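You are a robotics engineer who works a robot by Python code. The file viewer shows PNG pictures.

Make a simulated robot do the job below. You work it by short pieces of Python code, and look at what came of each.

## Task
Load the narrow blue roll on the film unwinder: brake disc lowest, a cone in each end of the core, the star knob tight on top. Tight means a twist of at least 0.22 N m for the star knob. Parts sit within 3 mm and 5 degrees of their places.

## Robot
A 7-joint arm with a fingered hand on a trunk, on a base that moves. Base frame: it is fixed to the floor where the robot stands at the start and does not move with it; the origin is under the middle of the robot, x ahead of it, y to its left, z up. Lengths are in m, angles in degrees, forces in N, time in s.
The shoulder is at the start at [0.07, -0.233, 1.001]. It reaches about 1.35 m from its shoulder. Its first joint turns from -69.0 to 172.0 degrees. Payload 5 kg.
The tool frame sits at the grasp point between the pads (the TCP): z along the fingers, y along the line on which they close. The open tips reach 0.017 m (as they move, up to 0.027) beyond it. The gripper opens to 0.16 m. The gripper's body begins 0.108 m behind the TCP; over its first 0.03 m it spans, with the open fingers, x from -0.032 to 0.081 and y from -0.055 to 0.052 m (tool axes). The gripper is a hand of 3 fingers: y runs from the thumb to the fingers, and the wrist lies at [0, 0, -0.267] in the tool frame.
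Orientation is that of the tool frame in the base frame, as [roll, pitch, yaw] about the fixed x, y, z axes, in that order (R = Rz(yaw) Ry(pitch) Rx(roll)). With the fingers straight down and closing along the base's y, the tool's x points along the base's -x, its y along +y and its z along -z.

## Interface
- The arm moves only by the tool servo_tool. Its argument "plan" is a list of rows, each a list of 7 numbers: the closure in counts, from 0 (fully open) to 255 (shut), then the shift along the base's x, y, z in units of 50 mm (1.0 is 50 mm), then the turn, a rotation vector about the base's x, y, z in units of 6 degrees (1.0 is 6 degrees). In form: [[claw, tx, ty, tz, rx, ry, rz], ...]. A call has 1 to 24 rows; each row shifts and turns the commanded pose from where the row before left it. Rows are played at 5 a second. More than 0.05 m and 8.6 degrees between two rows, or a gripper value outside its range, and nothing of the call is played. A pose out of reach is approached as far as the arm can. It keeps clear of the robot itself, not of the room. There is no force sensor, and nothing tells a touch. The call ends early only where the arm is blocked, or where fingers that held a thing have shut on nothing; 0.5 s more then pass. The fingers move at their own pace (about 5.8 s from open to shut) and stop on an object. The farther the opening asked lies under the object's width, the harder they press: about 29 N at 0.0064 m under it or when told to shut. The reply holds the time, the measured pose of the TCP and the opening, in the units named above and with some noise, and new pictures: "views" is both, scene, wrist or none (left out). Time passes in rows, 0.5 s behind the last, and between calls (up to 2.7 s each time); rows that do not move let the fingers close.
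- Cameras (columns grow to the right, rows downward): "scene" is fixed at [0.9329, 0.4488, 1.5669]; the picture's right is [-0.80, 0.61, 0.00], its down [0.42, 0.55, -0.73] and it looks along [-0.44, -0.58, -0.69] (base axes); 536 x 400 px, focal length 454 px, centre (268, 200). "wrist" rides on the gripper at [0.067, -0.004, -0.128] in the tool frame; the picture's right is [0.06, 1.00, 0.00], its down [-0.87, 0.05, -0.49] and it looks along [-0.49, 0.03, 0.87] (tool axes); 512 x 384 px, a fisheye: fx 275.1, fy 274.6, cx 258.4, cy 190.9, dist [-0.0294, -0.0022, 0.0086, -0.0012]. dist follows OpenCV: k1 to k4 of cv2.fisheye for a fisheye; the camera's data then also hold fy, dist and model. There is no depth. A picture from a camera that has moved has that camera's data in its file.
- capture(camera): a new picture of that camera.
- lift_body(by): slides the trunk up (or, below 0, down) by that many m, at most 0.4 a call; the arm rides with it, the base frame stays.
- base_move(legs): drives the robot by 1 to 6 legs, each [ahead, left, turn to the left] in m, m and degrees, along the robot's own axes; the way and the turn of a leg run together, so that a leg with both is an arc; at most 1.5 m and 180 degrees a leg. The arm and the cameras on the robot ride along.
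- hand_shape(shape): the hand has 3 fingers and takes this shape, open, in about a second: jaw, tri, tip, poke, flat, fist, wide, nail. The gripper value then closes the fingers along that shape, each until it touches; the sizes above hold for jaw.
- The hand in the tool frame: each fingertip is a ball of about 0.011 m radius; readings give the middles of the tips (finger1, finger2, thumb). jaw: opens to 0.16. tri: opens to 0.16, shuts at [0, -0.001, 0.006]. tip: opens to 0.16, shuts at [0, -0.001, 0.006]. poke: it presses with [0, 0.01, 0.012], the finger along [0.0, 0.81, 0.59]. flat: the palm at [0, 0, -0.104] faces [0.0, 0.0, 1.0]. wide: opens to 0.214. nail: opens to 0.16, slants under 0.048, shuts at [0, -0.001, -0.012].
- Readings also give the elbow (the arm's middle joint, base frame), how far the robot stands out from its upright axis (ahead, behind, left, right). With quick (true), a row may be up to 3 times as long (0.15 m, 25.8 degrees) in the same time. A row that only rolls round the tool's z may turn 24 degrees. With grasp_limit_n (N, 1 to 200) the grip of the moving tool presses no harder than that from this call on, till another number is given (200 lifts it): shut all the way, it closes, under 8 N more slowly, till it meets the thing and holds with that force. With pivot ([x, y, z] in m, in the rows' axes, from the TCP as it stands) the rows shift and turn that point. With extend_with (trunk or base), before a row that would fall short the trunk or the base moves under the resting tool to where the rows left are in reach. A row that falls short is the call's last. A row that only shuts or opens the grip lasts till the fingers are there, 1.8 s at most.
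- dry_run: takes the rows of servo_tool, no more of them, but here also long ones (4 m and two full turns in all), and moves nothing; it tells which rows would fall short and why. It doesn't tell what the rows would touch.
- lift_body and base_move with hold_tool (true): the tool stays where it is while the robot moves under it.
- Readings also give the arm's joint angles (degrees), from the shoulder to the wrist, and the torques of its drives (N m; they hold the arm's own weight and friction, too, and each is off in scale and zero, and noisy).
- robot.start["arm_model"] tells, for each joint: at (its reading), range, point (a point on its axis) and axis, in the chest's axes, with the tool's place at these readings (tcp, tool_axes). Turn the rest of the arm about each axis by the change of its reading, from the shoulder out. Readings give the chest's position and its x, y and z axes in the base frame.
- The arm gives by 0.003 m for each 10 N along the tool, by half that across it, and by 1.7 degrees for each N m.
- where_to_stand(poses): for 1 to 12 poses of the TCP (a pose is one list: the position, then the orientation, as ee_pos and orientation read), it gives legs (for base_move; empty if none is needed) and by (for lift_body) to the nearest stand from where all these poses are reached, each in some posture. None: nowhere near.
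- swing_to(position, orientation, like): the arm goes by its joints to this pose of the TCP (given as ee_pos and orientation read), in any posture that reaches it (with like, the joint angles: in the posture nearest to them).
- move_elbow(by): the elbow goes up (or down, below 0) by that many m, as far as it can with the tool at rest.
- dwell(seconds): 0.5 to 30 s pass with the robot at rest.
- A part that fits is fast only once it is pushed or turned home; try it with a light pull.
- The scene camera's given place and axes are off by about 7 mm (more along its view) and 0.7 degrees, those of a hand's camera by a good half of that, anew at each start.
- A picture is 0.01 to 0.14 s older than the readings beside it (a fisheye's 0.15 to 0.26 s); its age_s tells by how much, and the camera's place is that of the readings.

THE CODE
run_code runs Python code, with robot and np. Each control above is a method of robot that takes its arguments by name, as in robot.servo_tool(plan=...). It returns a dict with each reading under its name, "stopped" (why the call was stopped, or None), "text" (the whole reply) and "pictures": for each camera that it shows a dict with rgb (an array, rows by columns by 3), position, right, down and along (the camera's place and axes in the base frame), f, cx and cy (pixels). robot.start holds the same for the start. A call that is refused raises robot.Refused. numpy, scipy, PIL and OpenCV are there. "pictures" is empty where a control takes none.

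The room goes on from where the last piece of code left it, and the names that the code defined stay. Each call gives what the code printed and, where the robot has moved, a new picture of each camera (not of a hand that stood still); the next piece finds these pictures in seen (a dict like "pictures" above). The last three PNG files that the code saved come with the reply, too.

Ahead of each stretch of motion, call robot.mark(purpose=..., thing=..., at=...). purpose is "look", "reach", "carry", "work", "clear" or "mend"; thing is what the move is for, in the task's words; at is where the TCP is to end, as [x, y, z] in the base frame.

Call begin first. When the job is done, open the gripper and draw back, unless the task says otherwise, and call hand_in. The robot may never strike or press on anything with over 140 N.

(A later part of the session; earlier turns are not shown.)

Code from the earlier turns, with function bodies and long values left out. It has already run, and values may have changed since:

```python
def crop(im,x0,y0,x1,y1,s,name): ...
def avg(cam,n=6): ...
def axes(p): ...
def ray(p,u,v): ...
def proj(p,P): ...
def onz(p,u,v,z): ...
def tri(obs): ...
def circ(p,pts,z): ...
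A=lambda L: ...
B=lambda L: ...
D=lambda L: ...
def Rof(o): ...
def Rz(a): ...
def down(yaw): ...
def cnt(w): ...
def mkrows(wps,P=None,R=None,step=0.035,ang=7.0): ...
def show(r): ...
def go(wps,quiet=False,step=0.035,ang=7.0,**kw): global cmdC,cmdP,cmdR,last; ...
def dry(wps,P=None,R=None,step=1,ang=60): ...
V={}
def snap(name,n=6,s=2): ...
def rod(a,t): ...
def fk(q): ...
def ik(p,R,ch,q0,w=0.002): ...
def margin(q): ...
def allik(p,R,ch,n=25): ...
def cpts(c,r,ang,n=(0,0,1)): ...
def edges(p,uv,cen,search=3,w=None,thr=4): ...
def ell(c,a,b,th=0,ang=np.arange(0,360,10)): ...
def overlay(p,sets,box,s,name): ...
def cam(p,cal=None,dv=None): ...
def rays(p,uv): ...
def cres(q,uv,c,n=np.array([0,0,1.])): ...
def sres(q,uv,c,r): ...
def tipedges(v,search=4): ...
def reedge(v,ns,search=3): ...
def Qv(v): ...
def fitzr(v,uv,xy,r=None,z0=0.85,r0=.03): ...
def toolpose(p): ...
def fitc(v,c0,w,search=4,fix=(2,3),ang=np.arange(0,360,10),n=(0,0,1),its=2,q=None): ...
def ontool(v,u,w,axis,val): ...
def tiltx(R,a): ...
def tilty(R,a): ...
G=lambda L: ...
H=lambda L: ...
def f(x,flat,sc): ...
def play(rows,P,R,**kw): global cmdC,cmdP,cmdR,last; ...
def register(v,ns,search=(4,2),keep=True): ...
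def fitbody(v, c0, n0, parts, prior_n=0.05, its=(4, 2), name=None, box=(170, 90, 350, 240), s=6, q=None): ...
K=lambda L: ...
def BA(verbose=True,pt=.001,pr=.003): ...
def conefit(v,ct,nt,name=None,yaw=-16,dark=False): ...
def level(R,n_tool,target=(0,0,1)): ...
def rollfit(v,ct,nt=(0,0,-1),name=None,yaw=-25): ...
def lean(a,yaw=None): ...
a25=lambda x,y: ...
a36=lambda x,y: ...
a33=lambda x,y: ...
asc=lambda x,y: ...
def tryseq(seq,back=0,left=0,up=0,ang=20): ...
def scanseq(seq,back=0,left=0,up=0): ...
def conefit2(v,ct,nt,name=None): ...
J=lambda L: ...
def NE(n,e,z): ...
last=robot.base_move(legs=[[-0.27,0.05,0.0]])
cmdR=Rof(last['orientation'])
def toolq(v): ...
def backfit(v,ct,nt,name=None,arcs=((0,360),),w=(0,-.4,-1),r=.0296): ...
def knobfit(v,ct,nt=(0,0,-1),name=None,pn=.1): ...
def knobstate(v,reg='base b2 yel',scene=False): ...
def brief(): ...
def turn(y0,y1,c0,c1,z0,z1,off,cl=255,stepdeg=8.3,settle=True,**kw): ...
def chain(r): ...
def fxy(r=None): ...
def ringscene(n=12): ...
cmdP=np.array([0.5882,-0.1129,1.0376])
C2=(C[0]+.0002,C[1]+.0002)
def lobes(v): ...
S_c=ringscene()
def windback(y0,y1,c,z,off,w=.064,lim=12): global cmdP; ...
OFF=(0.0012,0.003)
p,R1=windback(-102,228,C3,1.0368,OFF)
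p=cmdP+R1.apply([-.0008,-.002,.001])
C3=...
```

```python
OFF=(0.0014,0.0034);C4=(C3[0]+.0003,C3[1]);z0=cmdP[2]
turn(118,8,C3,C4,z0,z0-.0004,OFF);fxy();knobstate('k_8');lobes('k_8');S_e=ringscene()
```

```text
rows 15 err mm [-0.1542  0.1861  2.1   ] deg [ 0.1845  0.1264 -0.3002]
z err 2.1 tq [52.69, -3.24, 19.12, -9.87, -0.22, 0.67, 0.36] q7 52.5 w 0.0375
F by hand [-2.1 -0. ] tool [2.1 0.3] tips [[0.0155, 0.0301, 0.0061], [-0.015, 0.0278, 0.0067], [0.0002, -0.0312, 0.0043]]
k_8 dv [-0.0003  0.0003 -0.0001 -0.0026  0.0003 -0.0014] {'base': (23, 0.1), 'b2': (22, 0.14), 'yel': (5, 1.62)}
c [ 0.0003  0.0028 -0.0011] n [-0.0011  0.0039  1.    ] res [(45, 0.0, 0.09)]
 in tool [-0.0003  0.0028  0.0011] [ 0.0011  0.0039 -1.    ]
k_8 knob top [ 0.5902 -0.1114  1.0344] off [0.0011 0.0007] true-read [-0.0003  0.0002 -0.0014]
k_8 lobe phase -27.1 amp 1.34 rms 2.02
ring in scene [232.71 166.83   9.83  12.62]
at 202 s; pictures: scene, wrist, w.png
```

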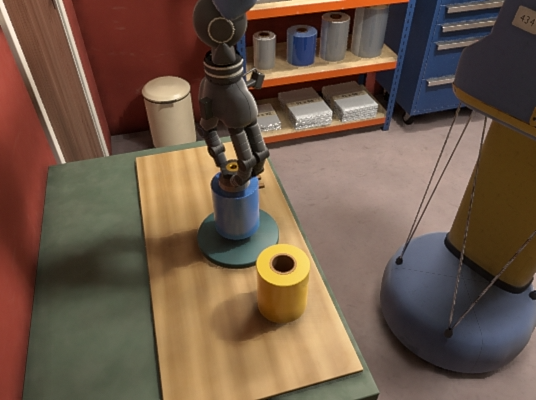

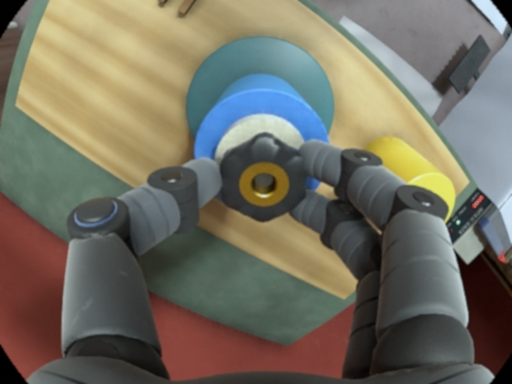

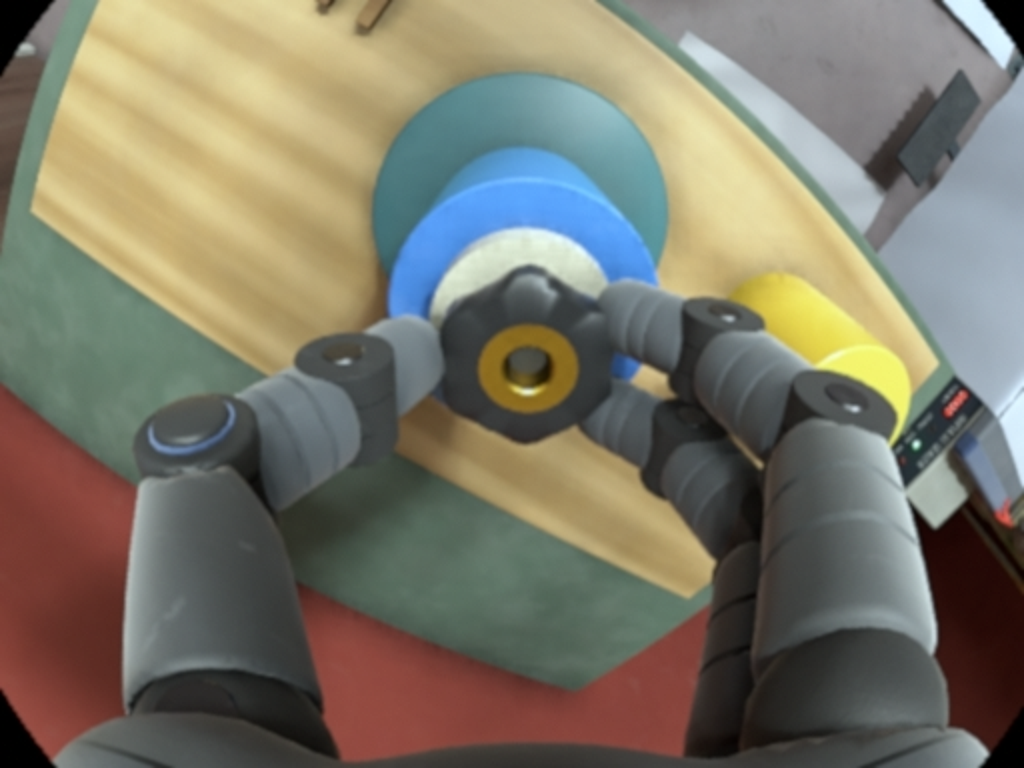

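```python
z0=cmdP[2]
turn(8,-102,C4,C4,z0,z0-.0005,OFF);fxy();knobstate('k_m102c');lobes('k_m102c');S_f=ringscene();crop(S_f['rgb'],200,140,270,210,12,'s1.png');crop(V['k_m102c']['rgb'],205,120,325,240,8,'w1.png')
```

```text
rows 15 err mm [0.7222 0.3766 1.5   ] deg [0.181  0.3705 0.0003]
z err 1.5 tq [57.4, -1.93, 22.89, -10.84, -0.22, 0.64, 0.24] q7 162.1 w 0.0381
F by hand [-2.  -0.1] tool [-0.5 -1.9] tips [[0.0149, 0.0306, 0.0057], [-0.0144, 0.029, 0.0066], [-0.0002, -0.0298, 0.0049]]
k_m102c dv [-0.0003 -0.0008 -0.0009 -0.0036 -0.0001 -0.    ] {'base': (23, 0.11), 'b2': (25, 0.21)}
c [ 0.0002  0.0036 -0.0012] n [-0.0036 -0.0018  1.    ] res [(45, -0.0, 0.1)]
 in tool [-0.0002  0.0036  0.0012] [ 0.0036 -0.0018 -1.    ]
k_m102c knob top [ 0.5887 -0.1134  1.0336] off [-0.0004 -0.0013] true-read [-0.0008 -0.0008 -0.001 ]
k_m102c lobe phase -29.4 amp 1.75 rms 0.46
ring in scene [233.55 166.95   9.57  14.81]
at 206 s; pictures: scene, wrist, w.png, s1.png, w1.png
```

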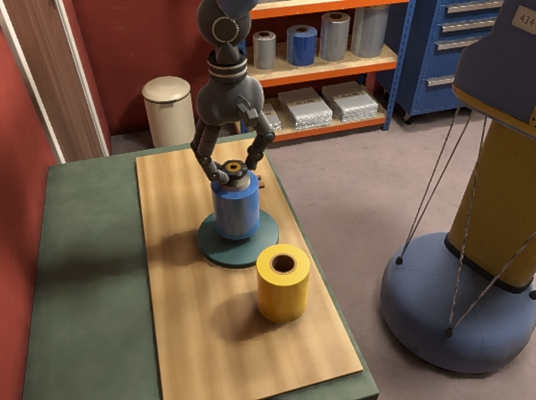

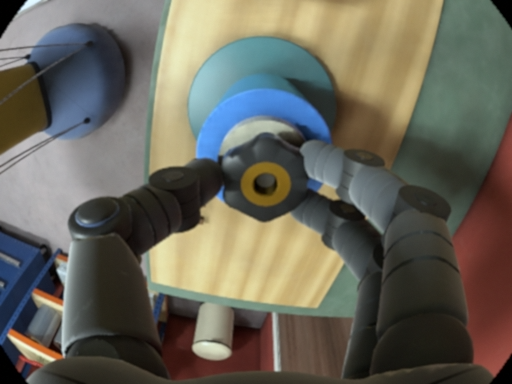

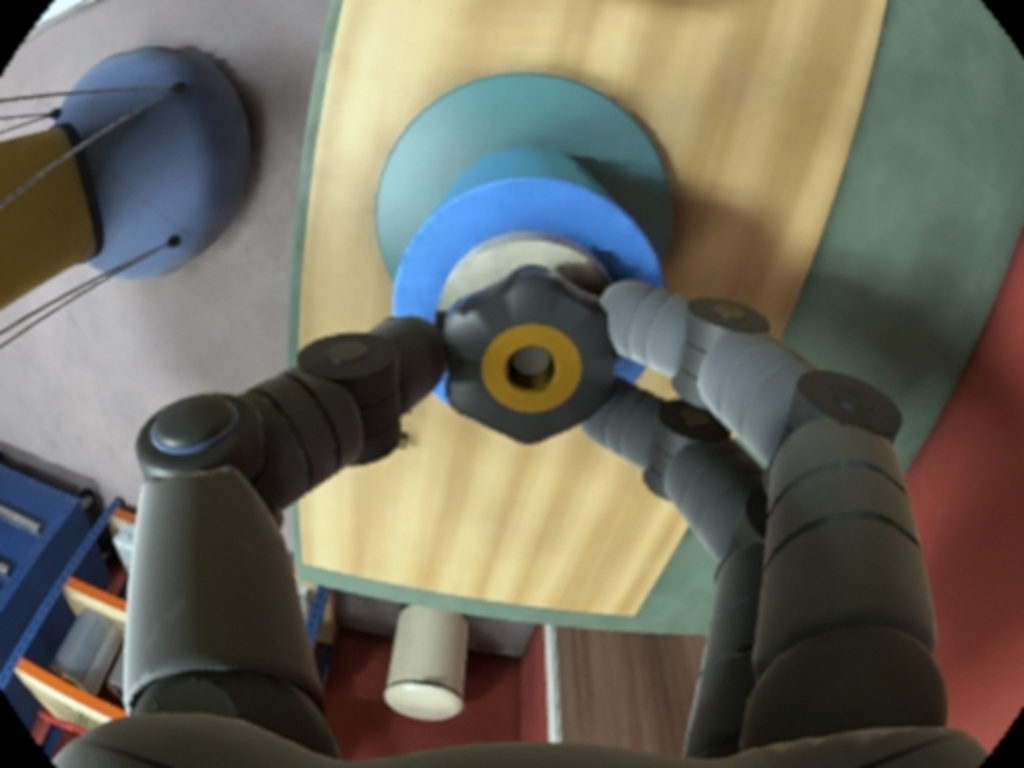

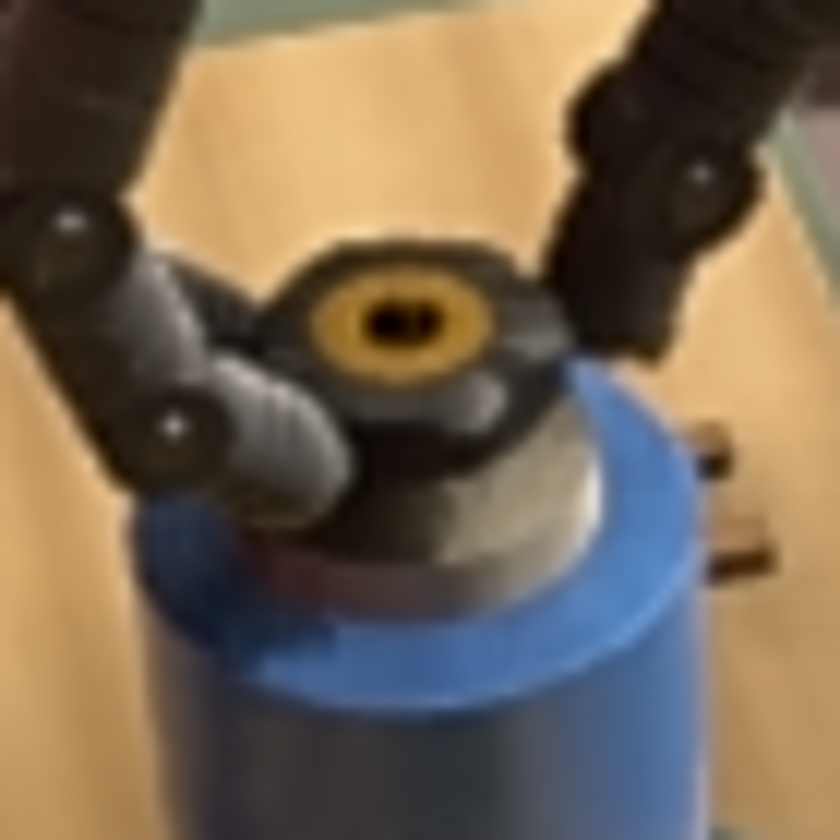

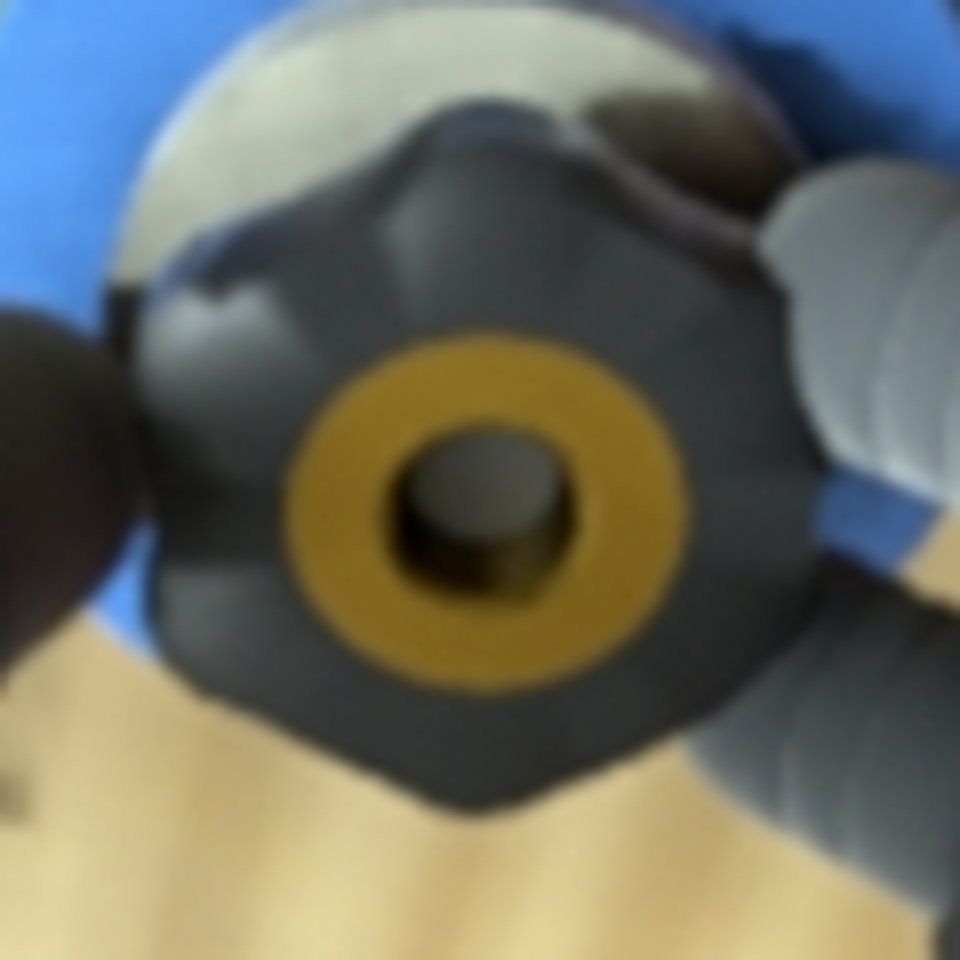

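```python
print(cmdP,C4)
C5=(0.589,-0.1118);OFF=(0.0014,0.0018)
p,R1=windback(-102,228,C5,1.0342,OFF);brief();fxy();knobstate('k_o228c');S_g=ringscene();crop(S_g['rgb'],200,140,270,210,12,'s1.png')
```

```text
[ 0.5853 -0.1121  1.0343] (np.float64(0.5888946014659895), np.float64(-0.11141406366191604))
stopped None
clock 211.0
ee_pos [0.5893, -0.1099, 1.0372]
orientation [-179.7, 0.0, 48.0]
grip_width 0.0628
fingertips [[0.0146, 0.0419, 0.0064], [-0.0156, 0.0418, 0.0069], [-0.0004, -0.044, 0.0053]]
joint angles [132.0, 15.4, -146.6, 92.9, -45.2, 38.1, -155.7]
joint torques [51.22, -0.53, 15.16, -13.21, 0.25, 0.0, 0.25]
elbow [0.2323, -0.314, 1.5953]
chest position [-0.2599, 0.047, 1.2502]
err mm [1.4372 1.818  3.    ] deg [0.2007 0.2229 0.    ]
z err 3.0 tq [51.22, -0.53, 15.16, -13.21, 0.25, 0.0, 0.25] q7 -155.7 w 0.0628
F by hand [0.6 0.1] tool [0.5 0.4] tips [[0.0146, 0.0419, 0.0064], [-0.0156, 0.0418, 0.0069], [-0.0004, -0.044, 0.0053]]
k_o228c dv [-0.0019 -0.0014  0.0006 -0.0042 -0.0001 -0.0016] {'base': (24, 0.1), 'b2': (27, 0.31), 'yel': (3, 0.1)}
c [ 0.0005  0.0013 -0.0032] n [ 0.0009 -0.003   1.    ] res [(45, -0.01, 0.09)]
 in tool [-0.0005  0.0013  0.0032] [-0.0009 -0.003  -1.    ]
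k_o228c knob top [ 0.5878 -0.1129  1.0338] off [-0.0013 -0.0008] true-read [-0.0021 -0.0018 -0.0002]
ring in scene [233.56 166.99   9.25  14.81]
at 211 s; pictures: scene, wrist, w.png, s1.png
```

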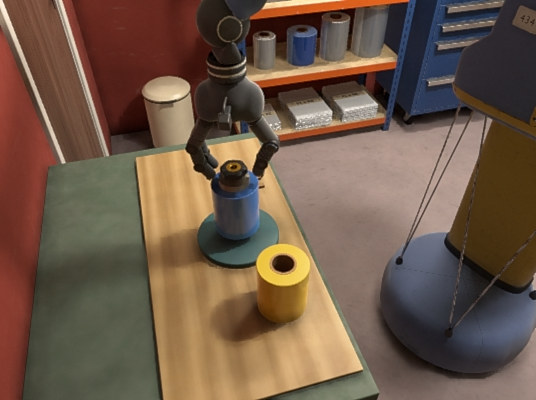

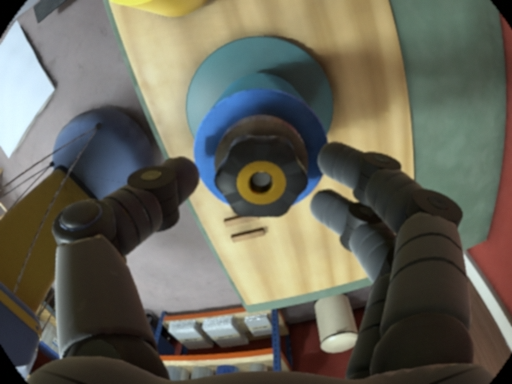

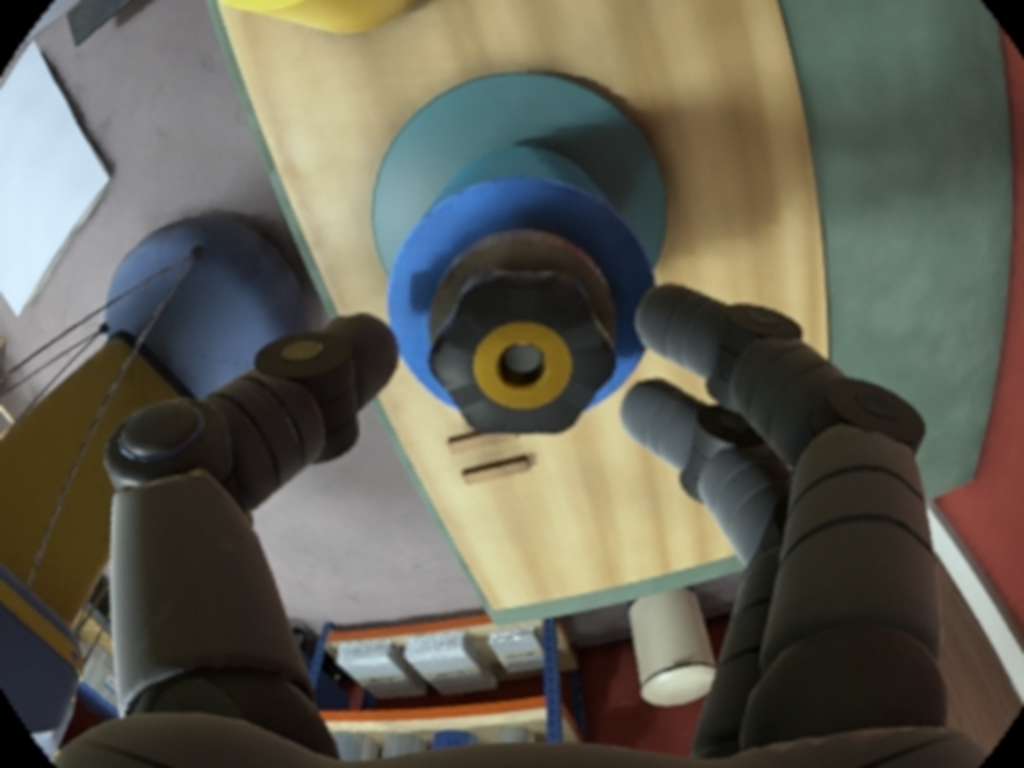

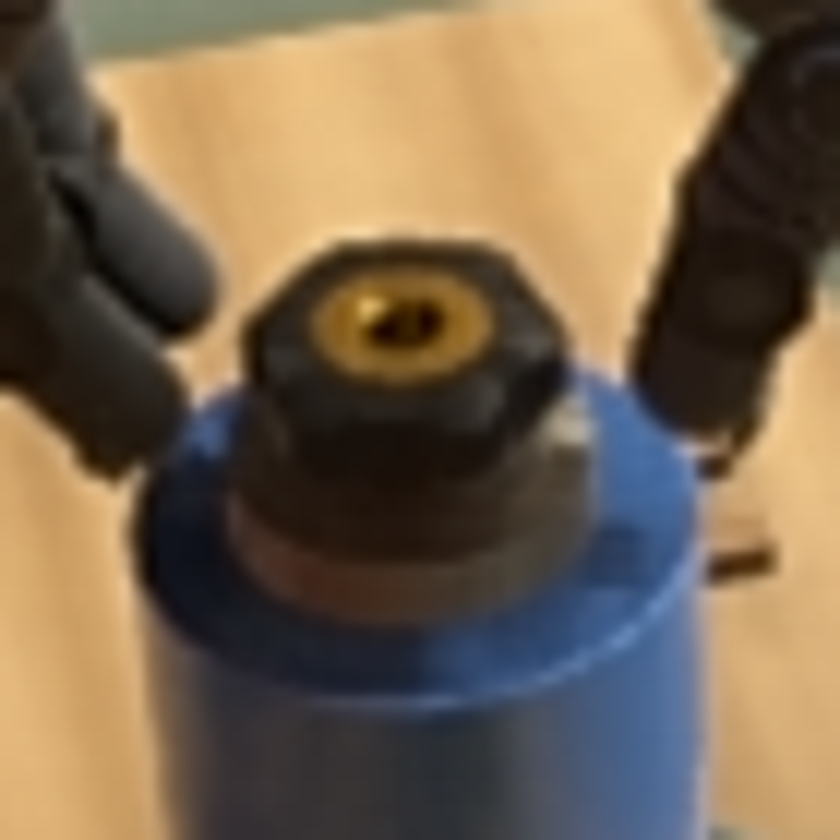

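```python
cmdP=np.array(last['ee_pos'])
robot.mark(purpose='work',thing='star knob',at=[0.589,-0.111,1.034])
p=cmdP+R1.apply([-.001,0,.0026])
go([(p,R1,cnt(.052)),(p,R1,255)],quiet=True,grasp_limit_n=15);brief();fxy()
knobstate('k_g228c');lobes('k_g228c')
if 0.035<last['grip_width']<0.043:
    C5=tuple((cmdP+cmdR.apply([*OFF,0]))[:2]);print(C5);z0=cmdP[2]
    turn(228,153,C5,C5,z0,z0-.0004,OFF);YAW=153;fxy();knobstate('k_153');lobes('k_153');S_h=ringscene()
```

```text
rows 2 err mm [-0.6309 -1.6569  0.2   ] deg [ 0.134   0.1485 -0.1   ]
z err 0.2 tq [51.5, 0.46, 15.96, -13.34, 0.51, 0.42, 0.34] q7 -156.5 w 0.039
F by hand [-0.6  1.4] tool [ 0.6 -1.3] tips [[0.016, 0.031, 0.0065], [-0.0151, 0.0294, 0.0062], [0.0004, -0.0291, 0.0044]]
k_g228c dv [-0.0003 -0.0008 -0.0015 -0.005   0.0009 -0.    ] {'base': (23, 0.19), 'b2': (18, 0.21)}
c [-0.0009  0.0007  0.0013] n [ 0.0015 -0.002   1.    ] res [(45, 0.0, 0.08)]
 in tool [ 0.0009  0.0007 -0.0013] [-0.0015 -0.002  -1.    ]
k_g228c knob top [ 0.5878 -0.1129  1.0337] off [-0.0013 -0.0008] true-read [-0.0013 -0.0009 -0.0025]
k_g228c lobe phase 0.1 amp 2.63 rms 1.34
(np.float64(0.5909053129284029), np.float64(-0.11080717716125499))
rows 11 err mm [-2.4751 -1.1322 -0.1   ] deg [ 0.3127 -0.0474 -0.1003]
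z err -0.1 tq [54.03, -0.61, 20.38, -12.66, 0.56, -0.54, 0.14] q7 -91.6 w 0.0379
F by hand [ 3.  -0.2] tool [ 2.7 -1.2] tips [[0.0148, 0.0298, 0.0064], [-0.0151, 0.0294, 0.0062], [0.0004, -0.0291, 0.0044]]
k_153 dv [-0.0011  0.0001  0.0001 -0.007   0.0045  0.0004] {'base': (24, 0.17), 'b2': (14, 0.4), 'yel': (18, 1.32)}
c [-0.0016  0.0008  0.0019] n [-0.0024 -0.007   1.    ] res [(45, -0.0, 0.2)]
 in tool [ 0.0016  0.0008 -0.0019] [ 0.0024 -0.007  -1.    ]
k_153 knob top [ 0.5879 -0.1108  1.0359] off [-0.0012  0.0013] true-read [-0.0011  0.0003 -0.0002]
Traceback (most recent call last):
  File "code107", line 8, in <module>
    turn(228,153,C5,C5,z0,z0-.0004,OFF);YAW=153;fxy();knobstate('k_153');lobes('k_153');S_h=ringscene()
                                                                         ~~~~~^^^^^^^^^
  File "code100", line 7, in lobes
    c=min([c for c in cs if len(c)>80],key=lambda c:np.linalg.norm(c[:,0].mean(0)-[37,33]));e=cv2.fitEllipse(c);cx,cy=e[0][0]+225,e[0][1]+150
ValueError: min() iterable argument is empty
at 215 s; pictures: scene, wrist, w.png
```

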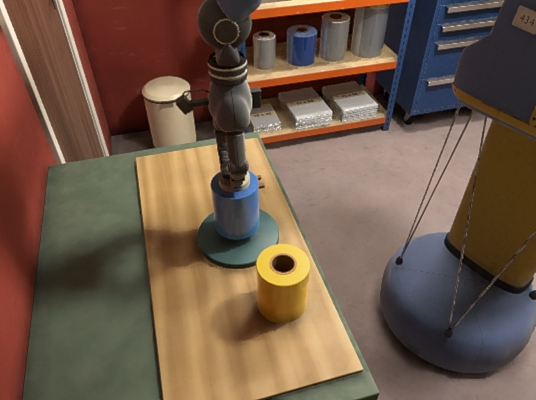

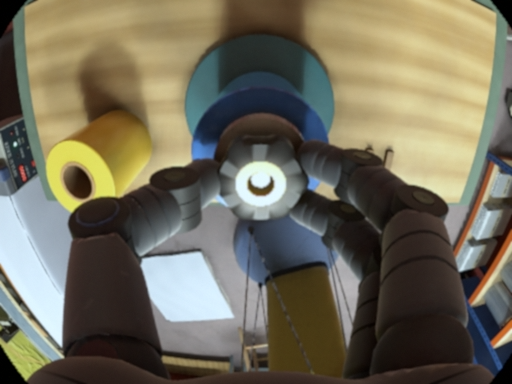

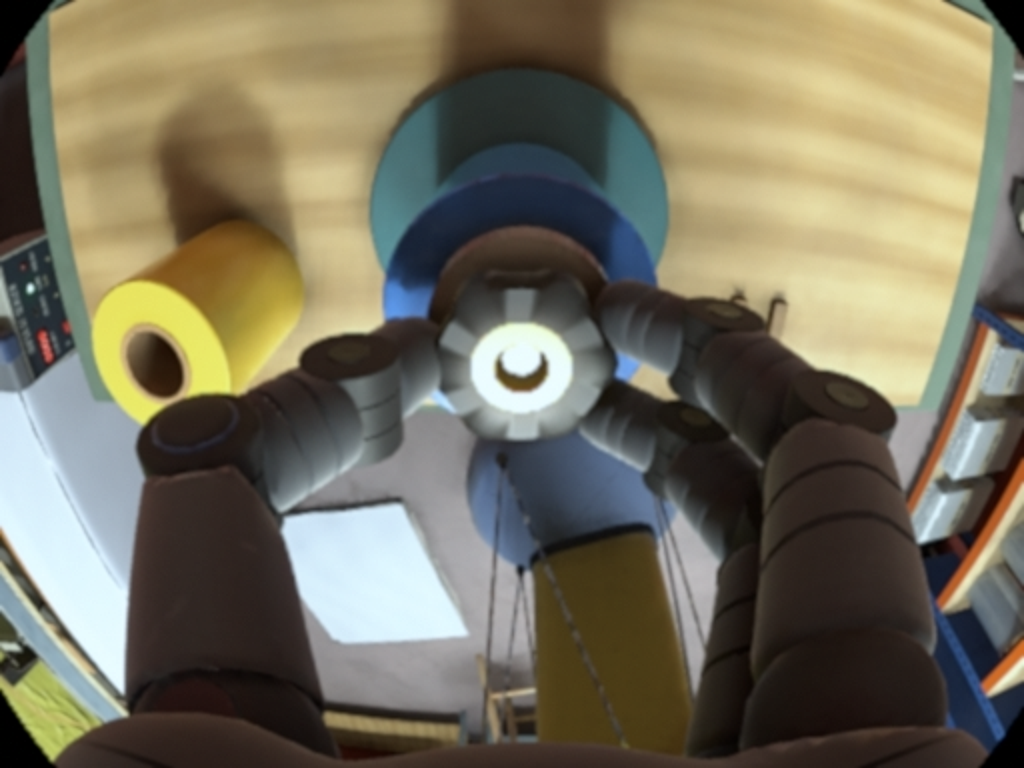

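```python
def chk(v):
    fxy()
    for f in (lambda:knobstate(v),lambda:lobes(v),ringscene):
        try: f()
        except Exception as e: print('fit failed',e)
    crop(V[v]['rgb'],195,110,335,250,6,'w1.png')
z0=cmdP[2];C6=(C5[0]-.0006,C5[1])
turn(153,78,C5,C6,z0,z0-.0002,OFF);YAW=78;chk('k_78')
```

```text
rows 11 err mm [-1.2571 -0.788  -1.3   ] deg [-0.0209 -0.0978 -0.1   ]
z err -1.3 tq [53.73, 2.59, 16.8, -10.43, -2.14, -0.2, 0.28] q7 -17.7 w 0.0373
F by hand [-2.1 -6.6] tool [6.9 0.7] tips [[0.0148, 0.0298, 0.0064], [-0.0151, 0.0294, 0.0062], [0.0, -0.0294, 0.0048]]
k_78 dv [-0.0012  0.0004 -0.0005 -0.0013  0.0049 -0.0015] {'base': (24, 0.16), 'b2': (25, 0.27), 'yel': (36, 0.18)}
c [-0.001   0.0008  0.0009] n [0.0037 0.0036 1.    ] res [(45, 0.0, 0.09)]
 in tool [ 0.001   0.0008 -0.0009] [-0.0037  0.0036 -1.    ]
k_78 knob top [ 0.5888 -0.1106  1.0333] off [-0.0003  0.0015] true-read [-0.0013  0.0008 -0.0003]
k_78 lobe phase -3.9 amp 1.2 rms 2.23
ring in scene [233.4  167.18   9.42  14.87]
at 218 s; pictures: scene, wrist, w.png, w1.png
```

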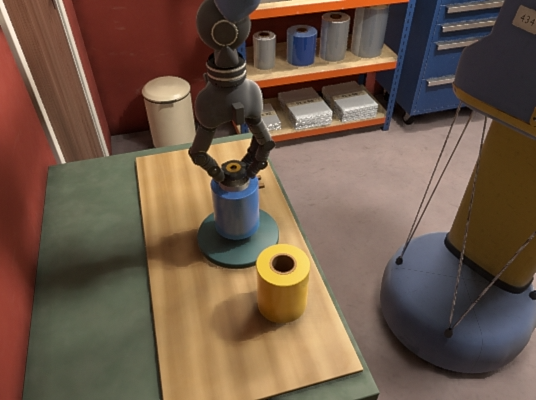

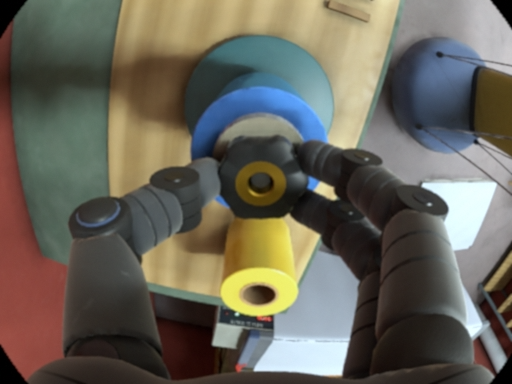

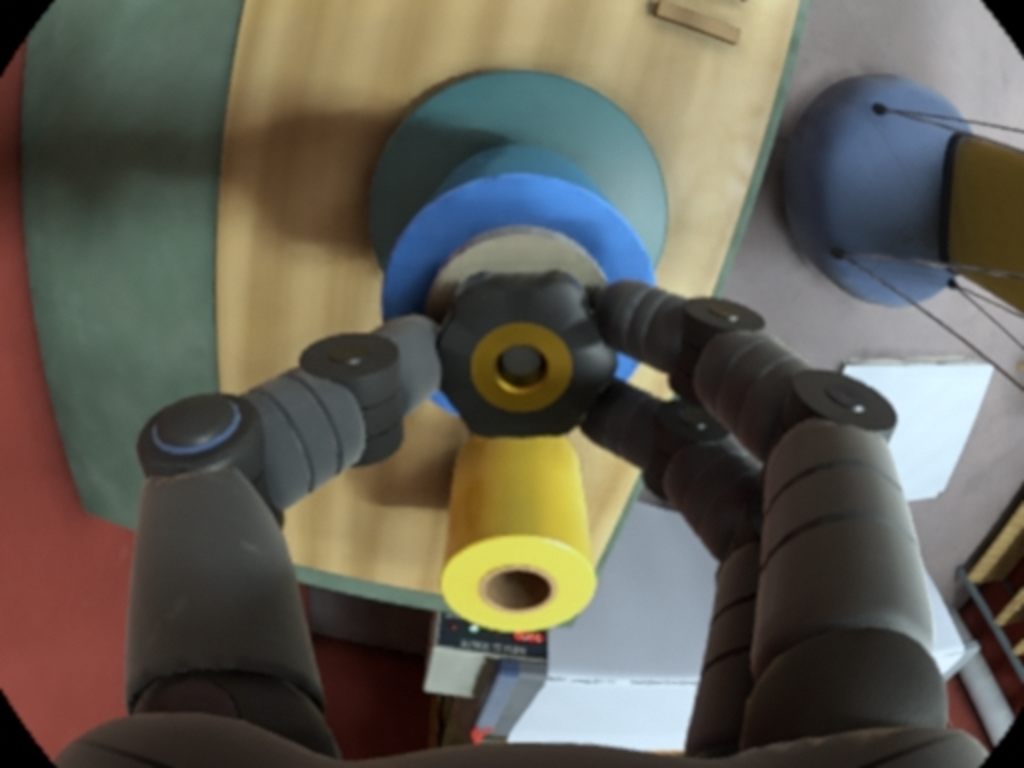

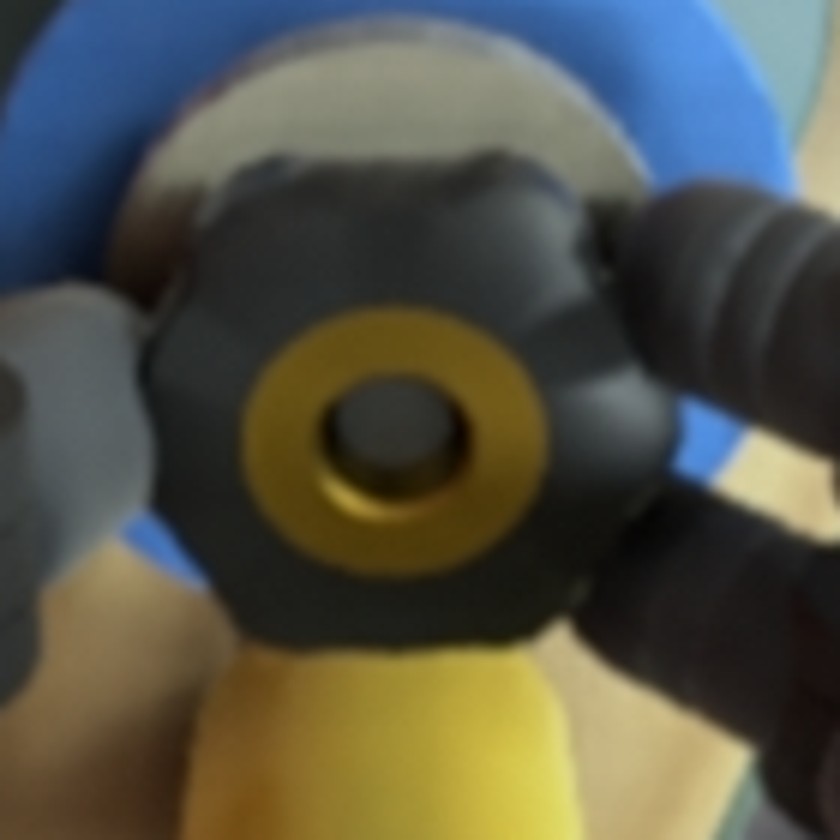

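```python
OFF=(0.0024,0.0018);C7=(C6[0],C6[1]+.0003);z0=cmdP[2]
turn(78,18,C6,C7,z0,z0,OFF);YAW=18;chk('k_18')
```

```text
rows 9 err mm [-1.3441 -0.8226 -0.6   ] deg [-0.0952 -0.0307 -0.3   ]
z err -0.6 tq [53.03, 0.91, 18.89, -7.99, -1.42, 0.26, 0.38] q7 42.2 w 0.0373
F by hand [-2.6 -3.9] tool [ 3.6 -2.9] tips [[0.0148, 0.0298, 0.0064], [-0.0151, 0.0294, 0.0062], [-0.0007, -0.0294, 0.004]]
k_18 dv [-0.001   0.0006 -0.0007 -0.0001  0.001  -0.0008] {'base': (22, 0.12), 'b2': (27, 0.24), 'yel': (4, 0.63)}
c [-0.001   0.0012  0.0007] n [0.0059 0.004  1.    ] res [(45, -0.0, 0.01)]
 in tool [ 0.001   0.0012 -0.0007] [-0.0059  0.004  -1.    ]
k_18 knob top [ 0.59   -0.1112  1.0322] off [0.0009 0.0009] true-read [-0.0005  0.0002 -0.0019]
k_18 lobe phase -10.2 amp 1.47 rms 1.44
ring in scene [233.48 167.38   9.41  14.6 ]
at 220 s; pictures: scene, wrist, w.png, w1.png
```

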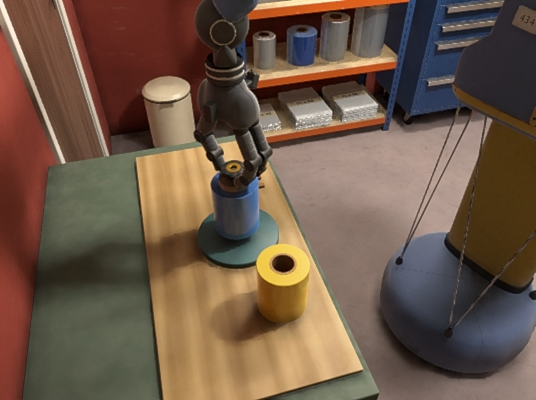

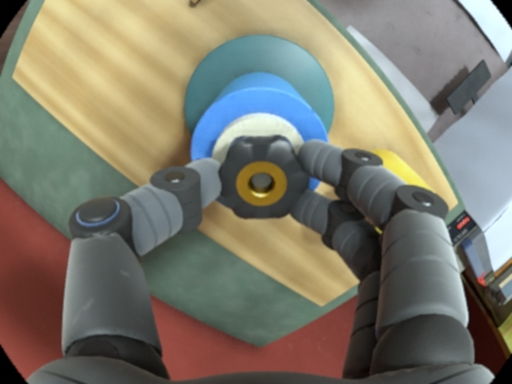

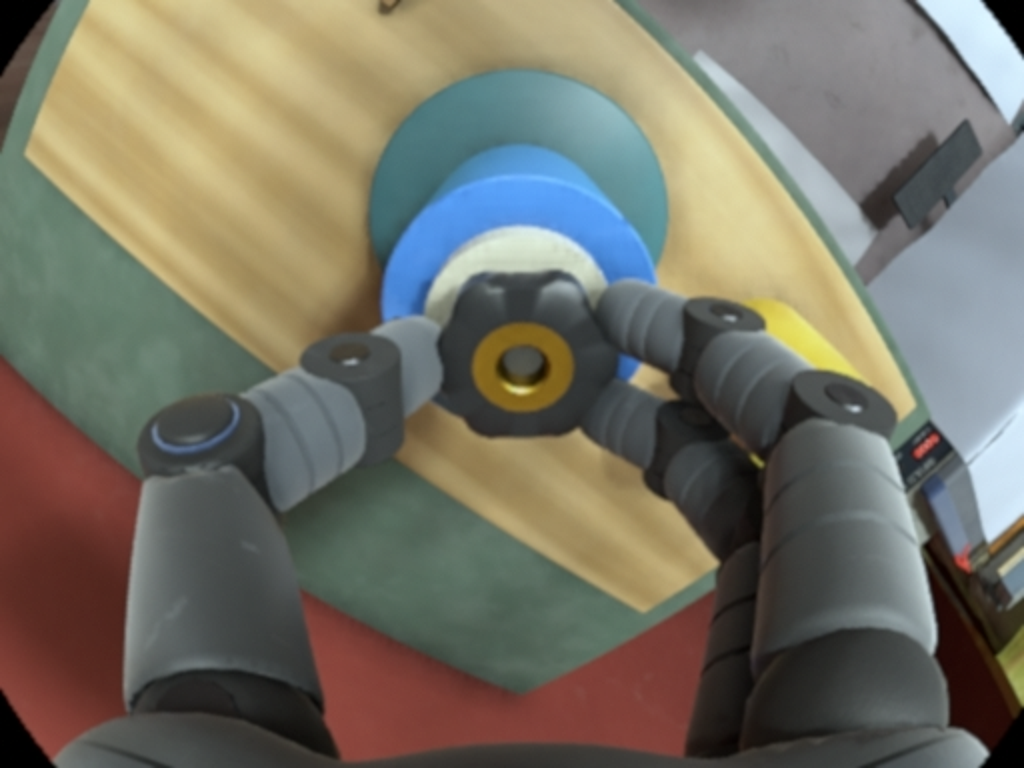

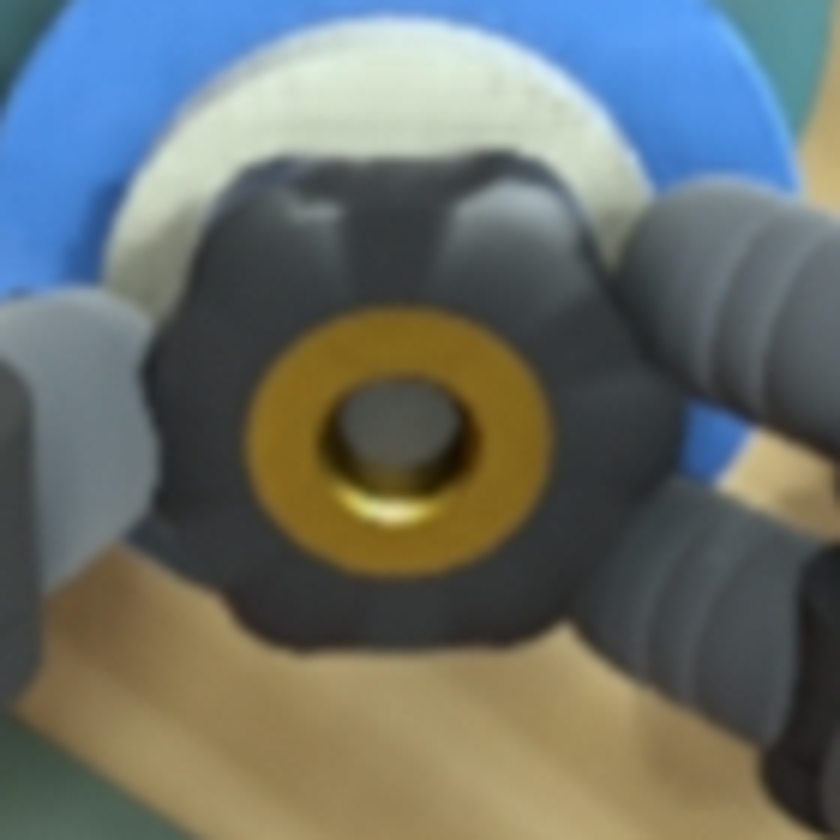

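```python
C8=(C7[0]+.0003,C7[1]+.0003);z0=cmdP[2]
turn(18,-37,C7,C8,z0,z0-.0002,OFF);YAW=-37;chk('k_m37')
```

```text
rows 8 err mm [ 0.0612 -1.5109 -0.3   ] deg [0.2404 0.3197 0.1   ]
z err -0.3 tq [53.44, -1.2, 18.57, -11.17, -0.23, 0.63, 0.27] q7 96.7 w 0.0376
F by hand [-2.  -0.1] tool [ 1.5 -1.3] tips [[0.0148, 0.0298, 0.0064], [-0.0151, 0.0294, 0.0062], [-0.0007, -0.0294, 0.004]]
k_m37 dv [-0.0007 -0.0005 -0.0019 -0.0014 -0.0023  0.0004] {'base': (24, 0.15), 'b2': (23, 0.45), 'yel': (8, 0.77)}
c [-0.0013  0.0016  0.0008] n [0.002  0.0029 1.    ] res [(45, -0.0, 0.1)]
 in tool [ 0.0013  0.0016 -0.0008] [-0.002   0.0029 -1.    ]
k_m37 knob top [ 0.5898 -0.1126  1.0321] off [ 0.0007 -0.0005] true-read [-0.0016  0.     -0.0023]
k_m37 lobe phase -5.5 amp 0.23 rms 2.73
ring in scene [228.64 167.89   5.14   7.71]
at 222 s; pictures: scene, wrist, w.png, w1.png
```

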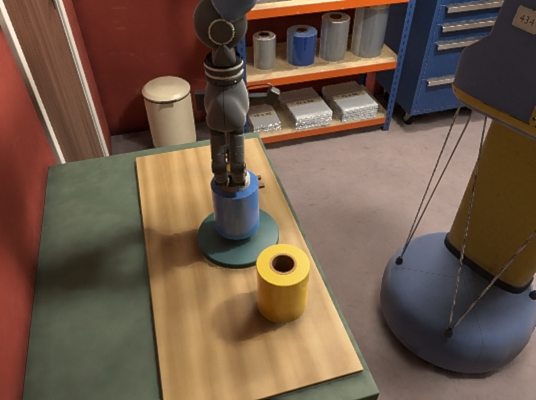

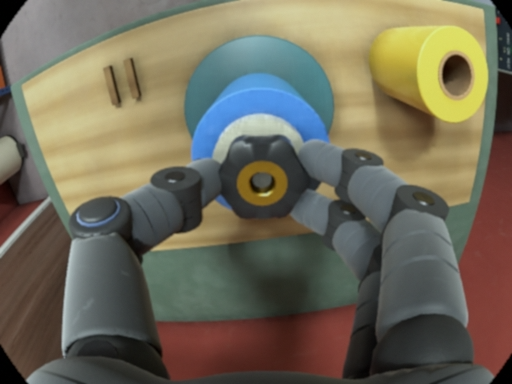

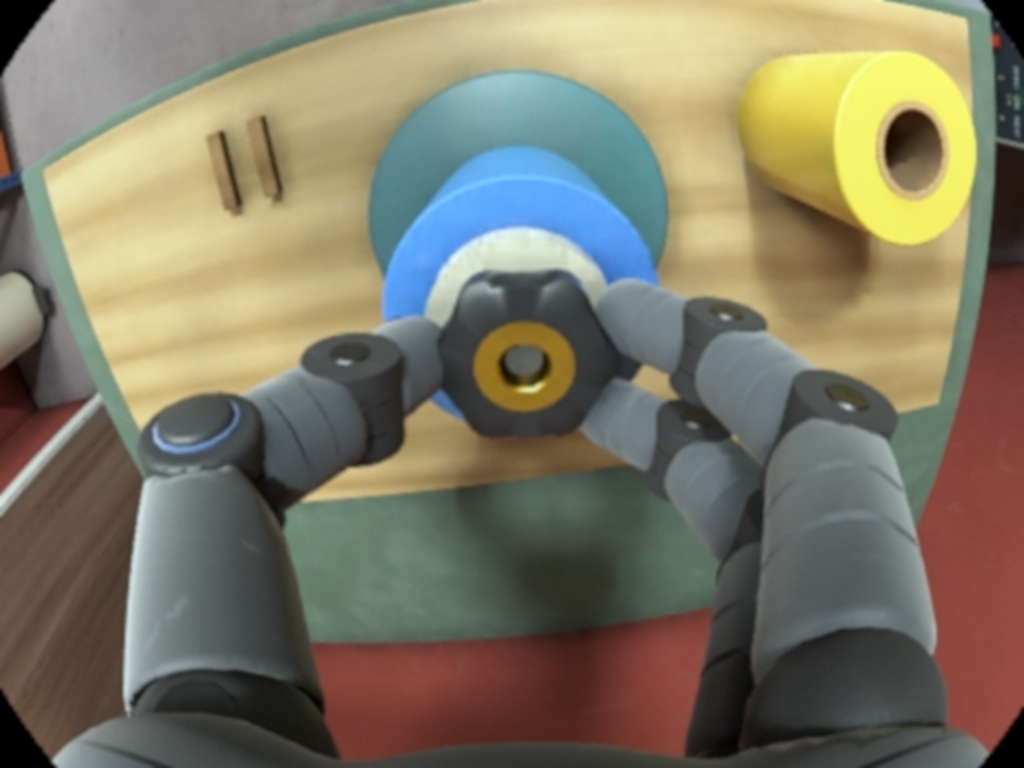

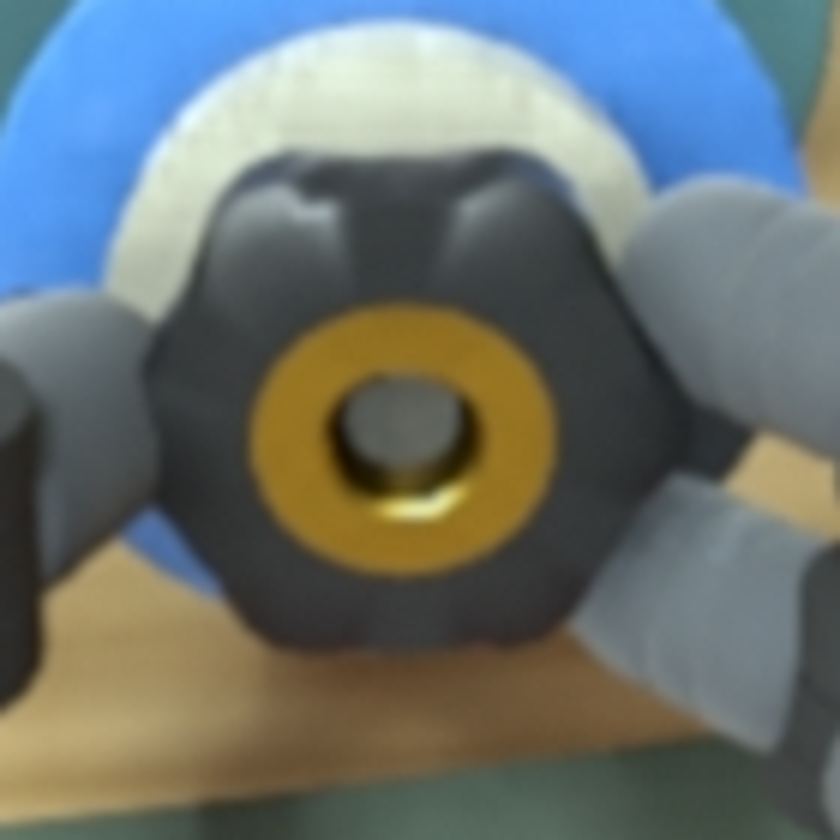

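```python
z0=cmdP[2]
turn(-37,-102,C8,C8,z0,z0-.0002,OFF);YAW=-102;chk('k_m102d');s=avg('scene',10);crop(s['rgb'],200,140,270,210,12,'s1.png')
```

```text
rows 9 err mm [-1.4457 -1.1195  0.    ] deg [ 0.0624  0.2934 -0.    ]
z err 0.0 tq [57.1, -0.42, 21.2, -9.1, -0.09, 0.48, 0.48] q7 161.7 w 0.0371
F by hand [-1.3 -0. ] tool [-0.3 -1.3] tips [[0.0147, 0.0308, 0.0073], [-0.0151, 0.0294, 0.0062], [0.0005, -0.0292, 0.0059]]
k_m102d dv [-0.0002 -0.0003 -0.0009 -0.0035 -0.0015  0.    ] {'base': (22, 0.11), 'b2': (25, 0.2)}
c [-0.0012  0.0012  0.    ] n [-0.0004 -0.0012  1.    ] res [(45, 0.0, 0.09)]
 in tool [ 0.0012  0.0012 -0.    ] [ 0.0004 -0.0012 -1.    ]
k_m102d knob top [ 0.5886 -0.1132  1.032 ] off [-0.0005 -0.0011] true-read [ 0.0003 -0.0008 -0.0016]
k_m102d lobe phase -2.0 amp 2.04 rms 0.4
ring in scene [233.42 167.61   9.67  14.68]
at 224 s; pictures: scene, wrist, w.png, w1.png, s1.png
```

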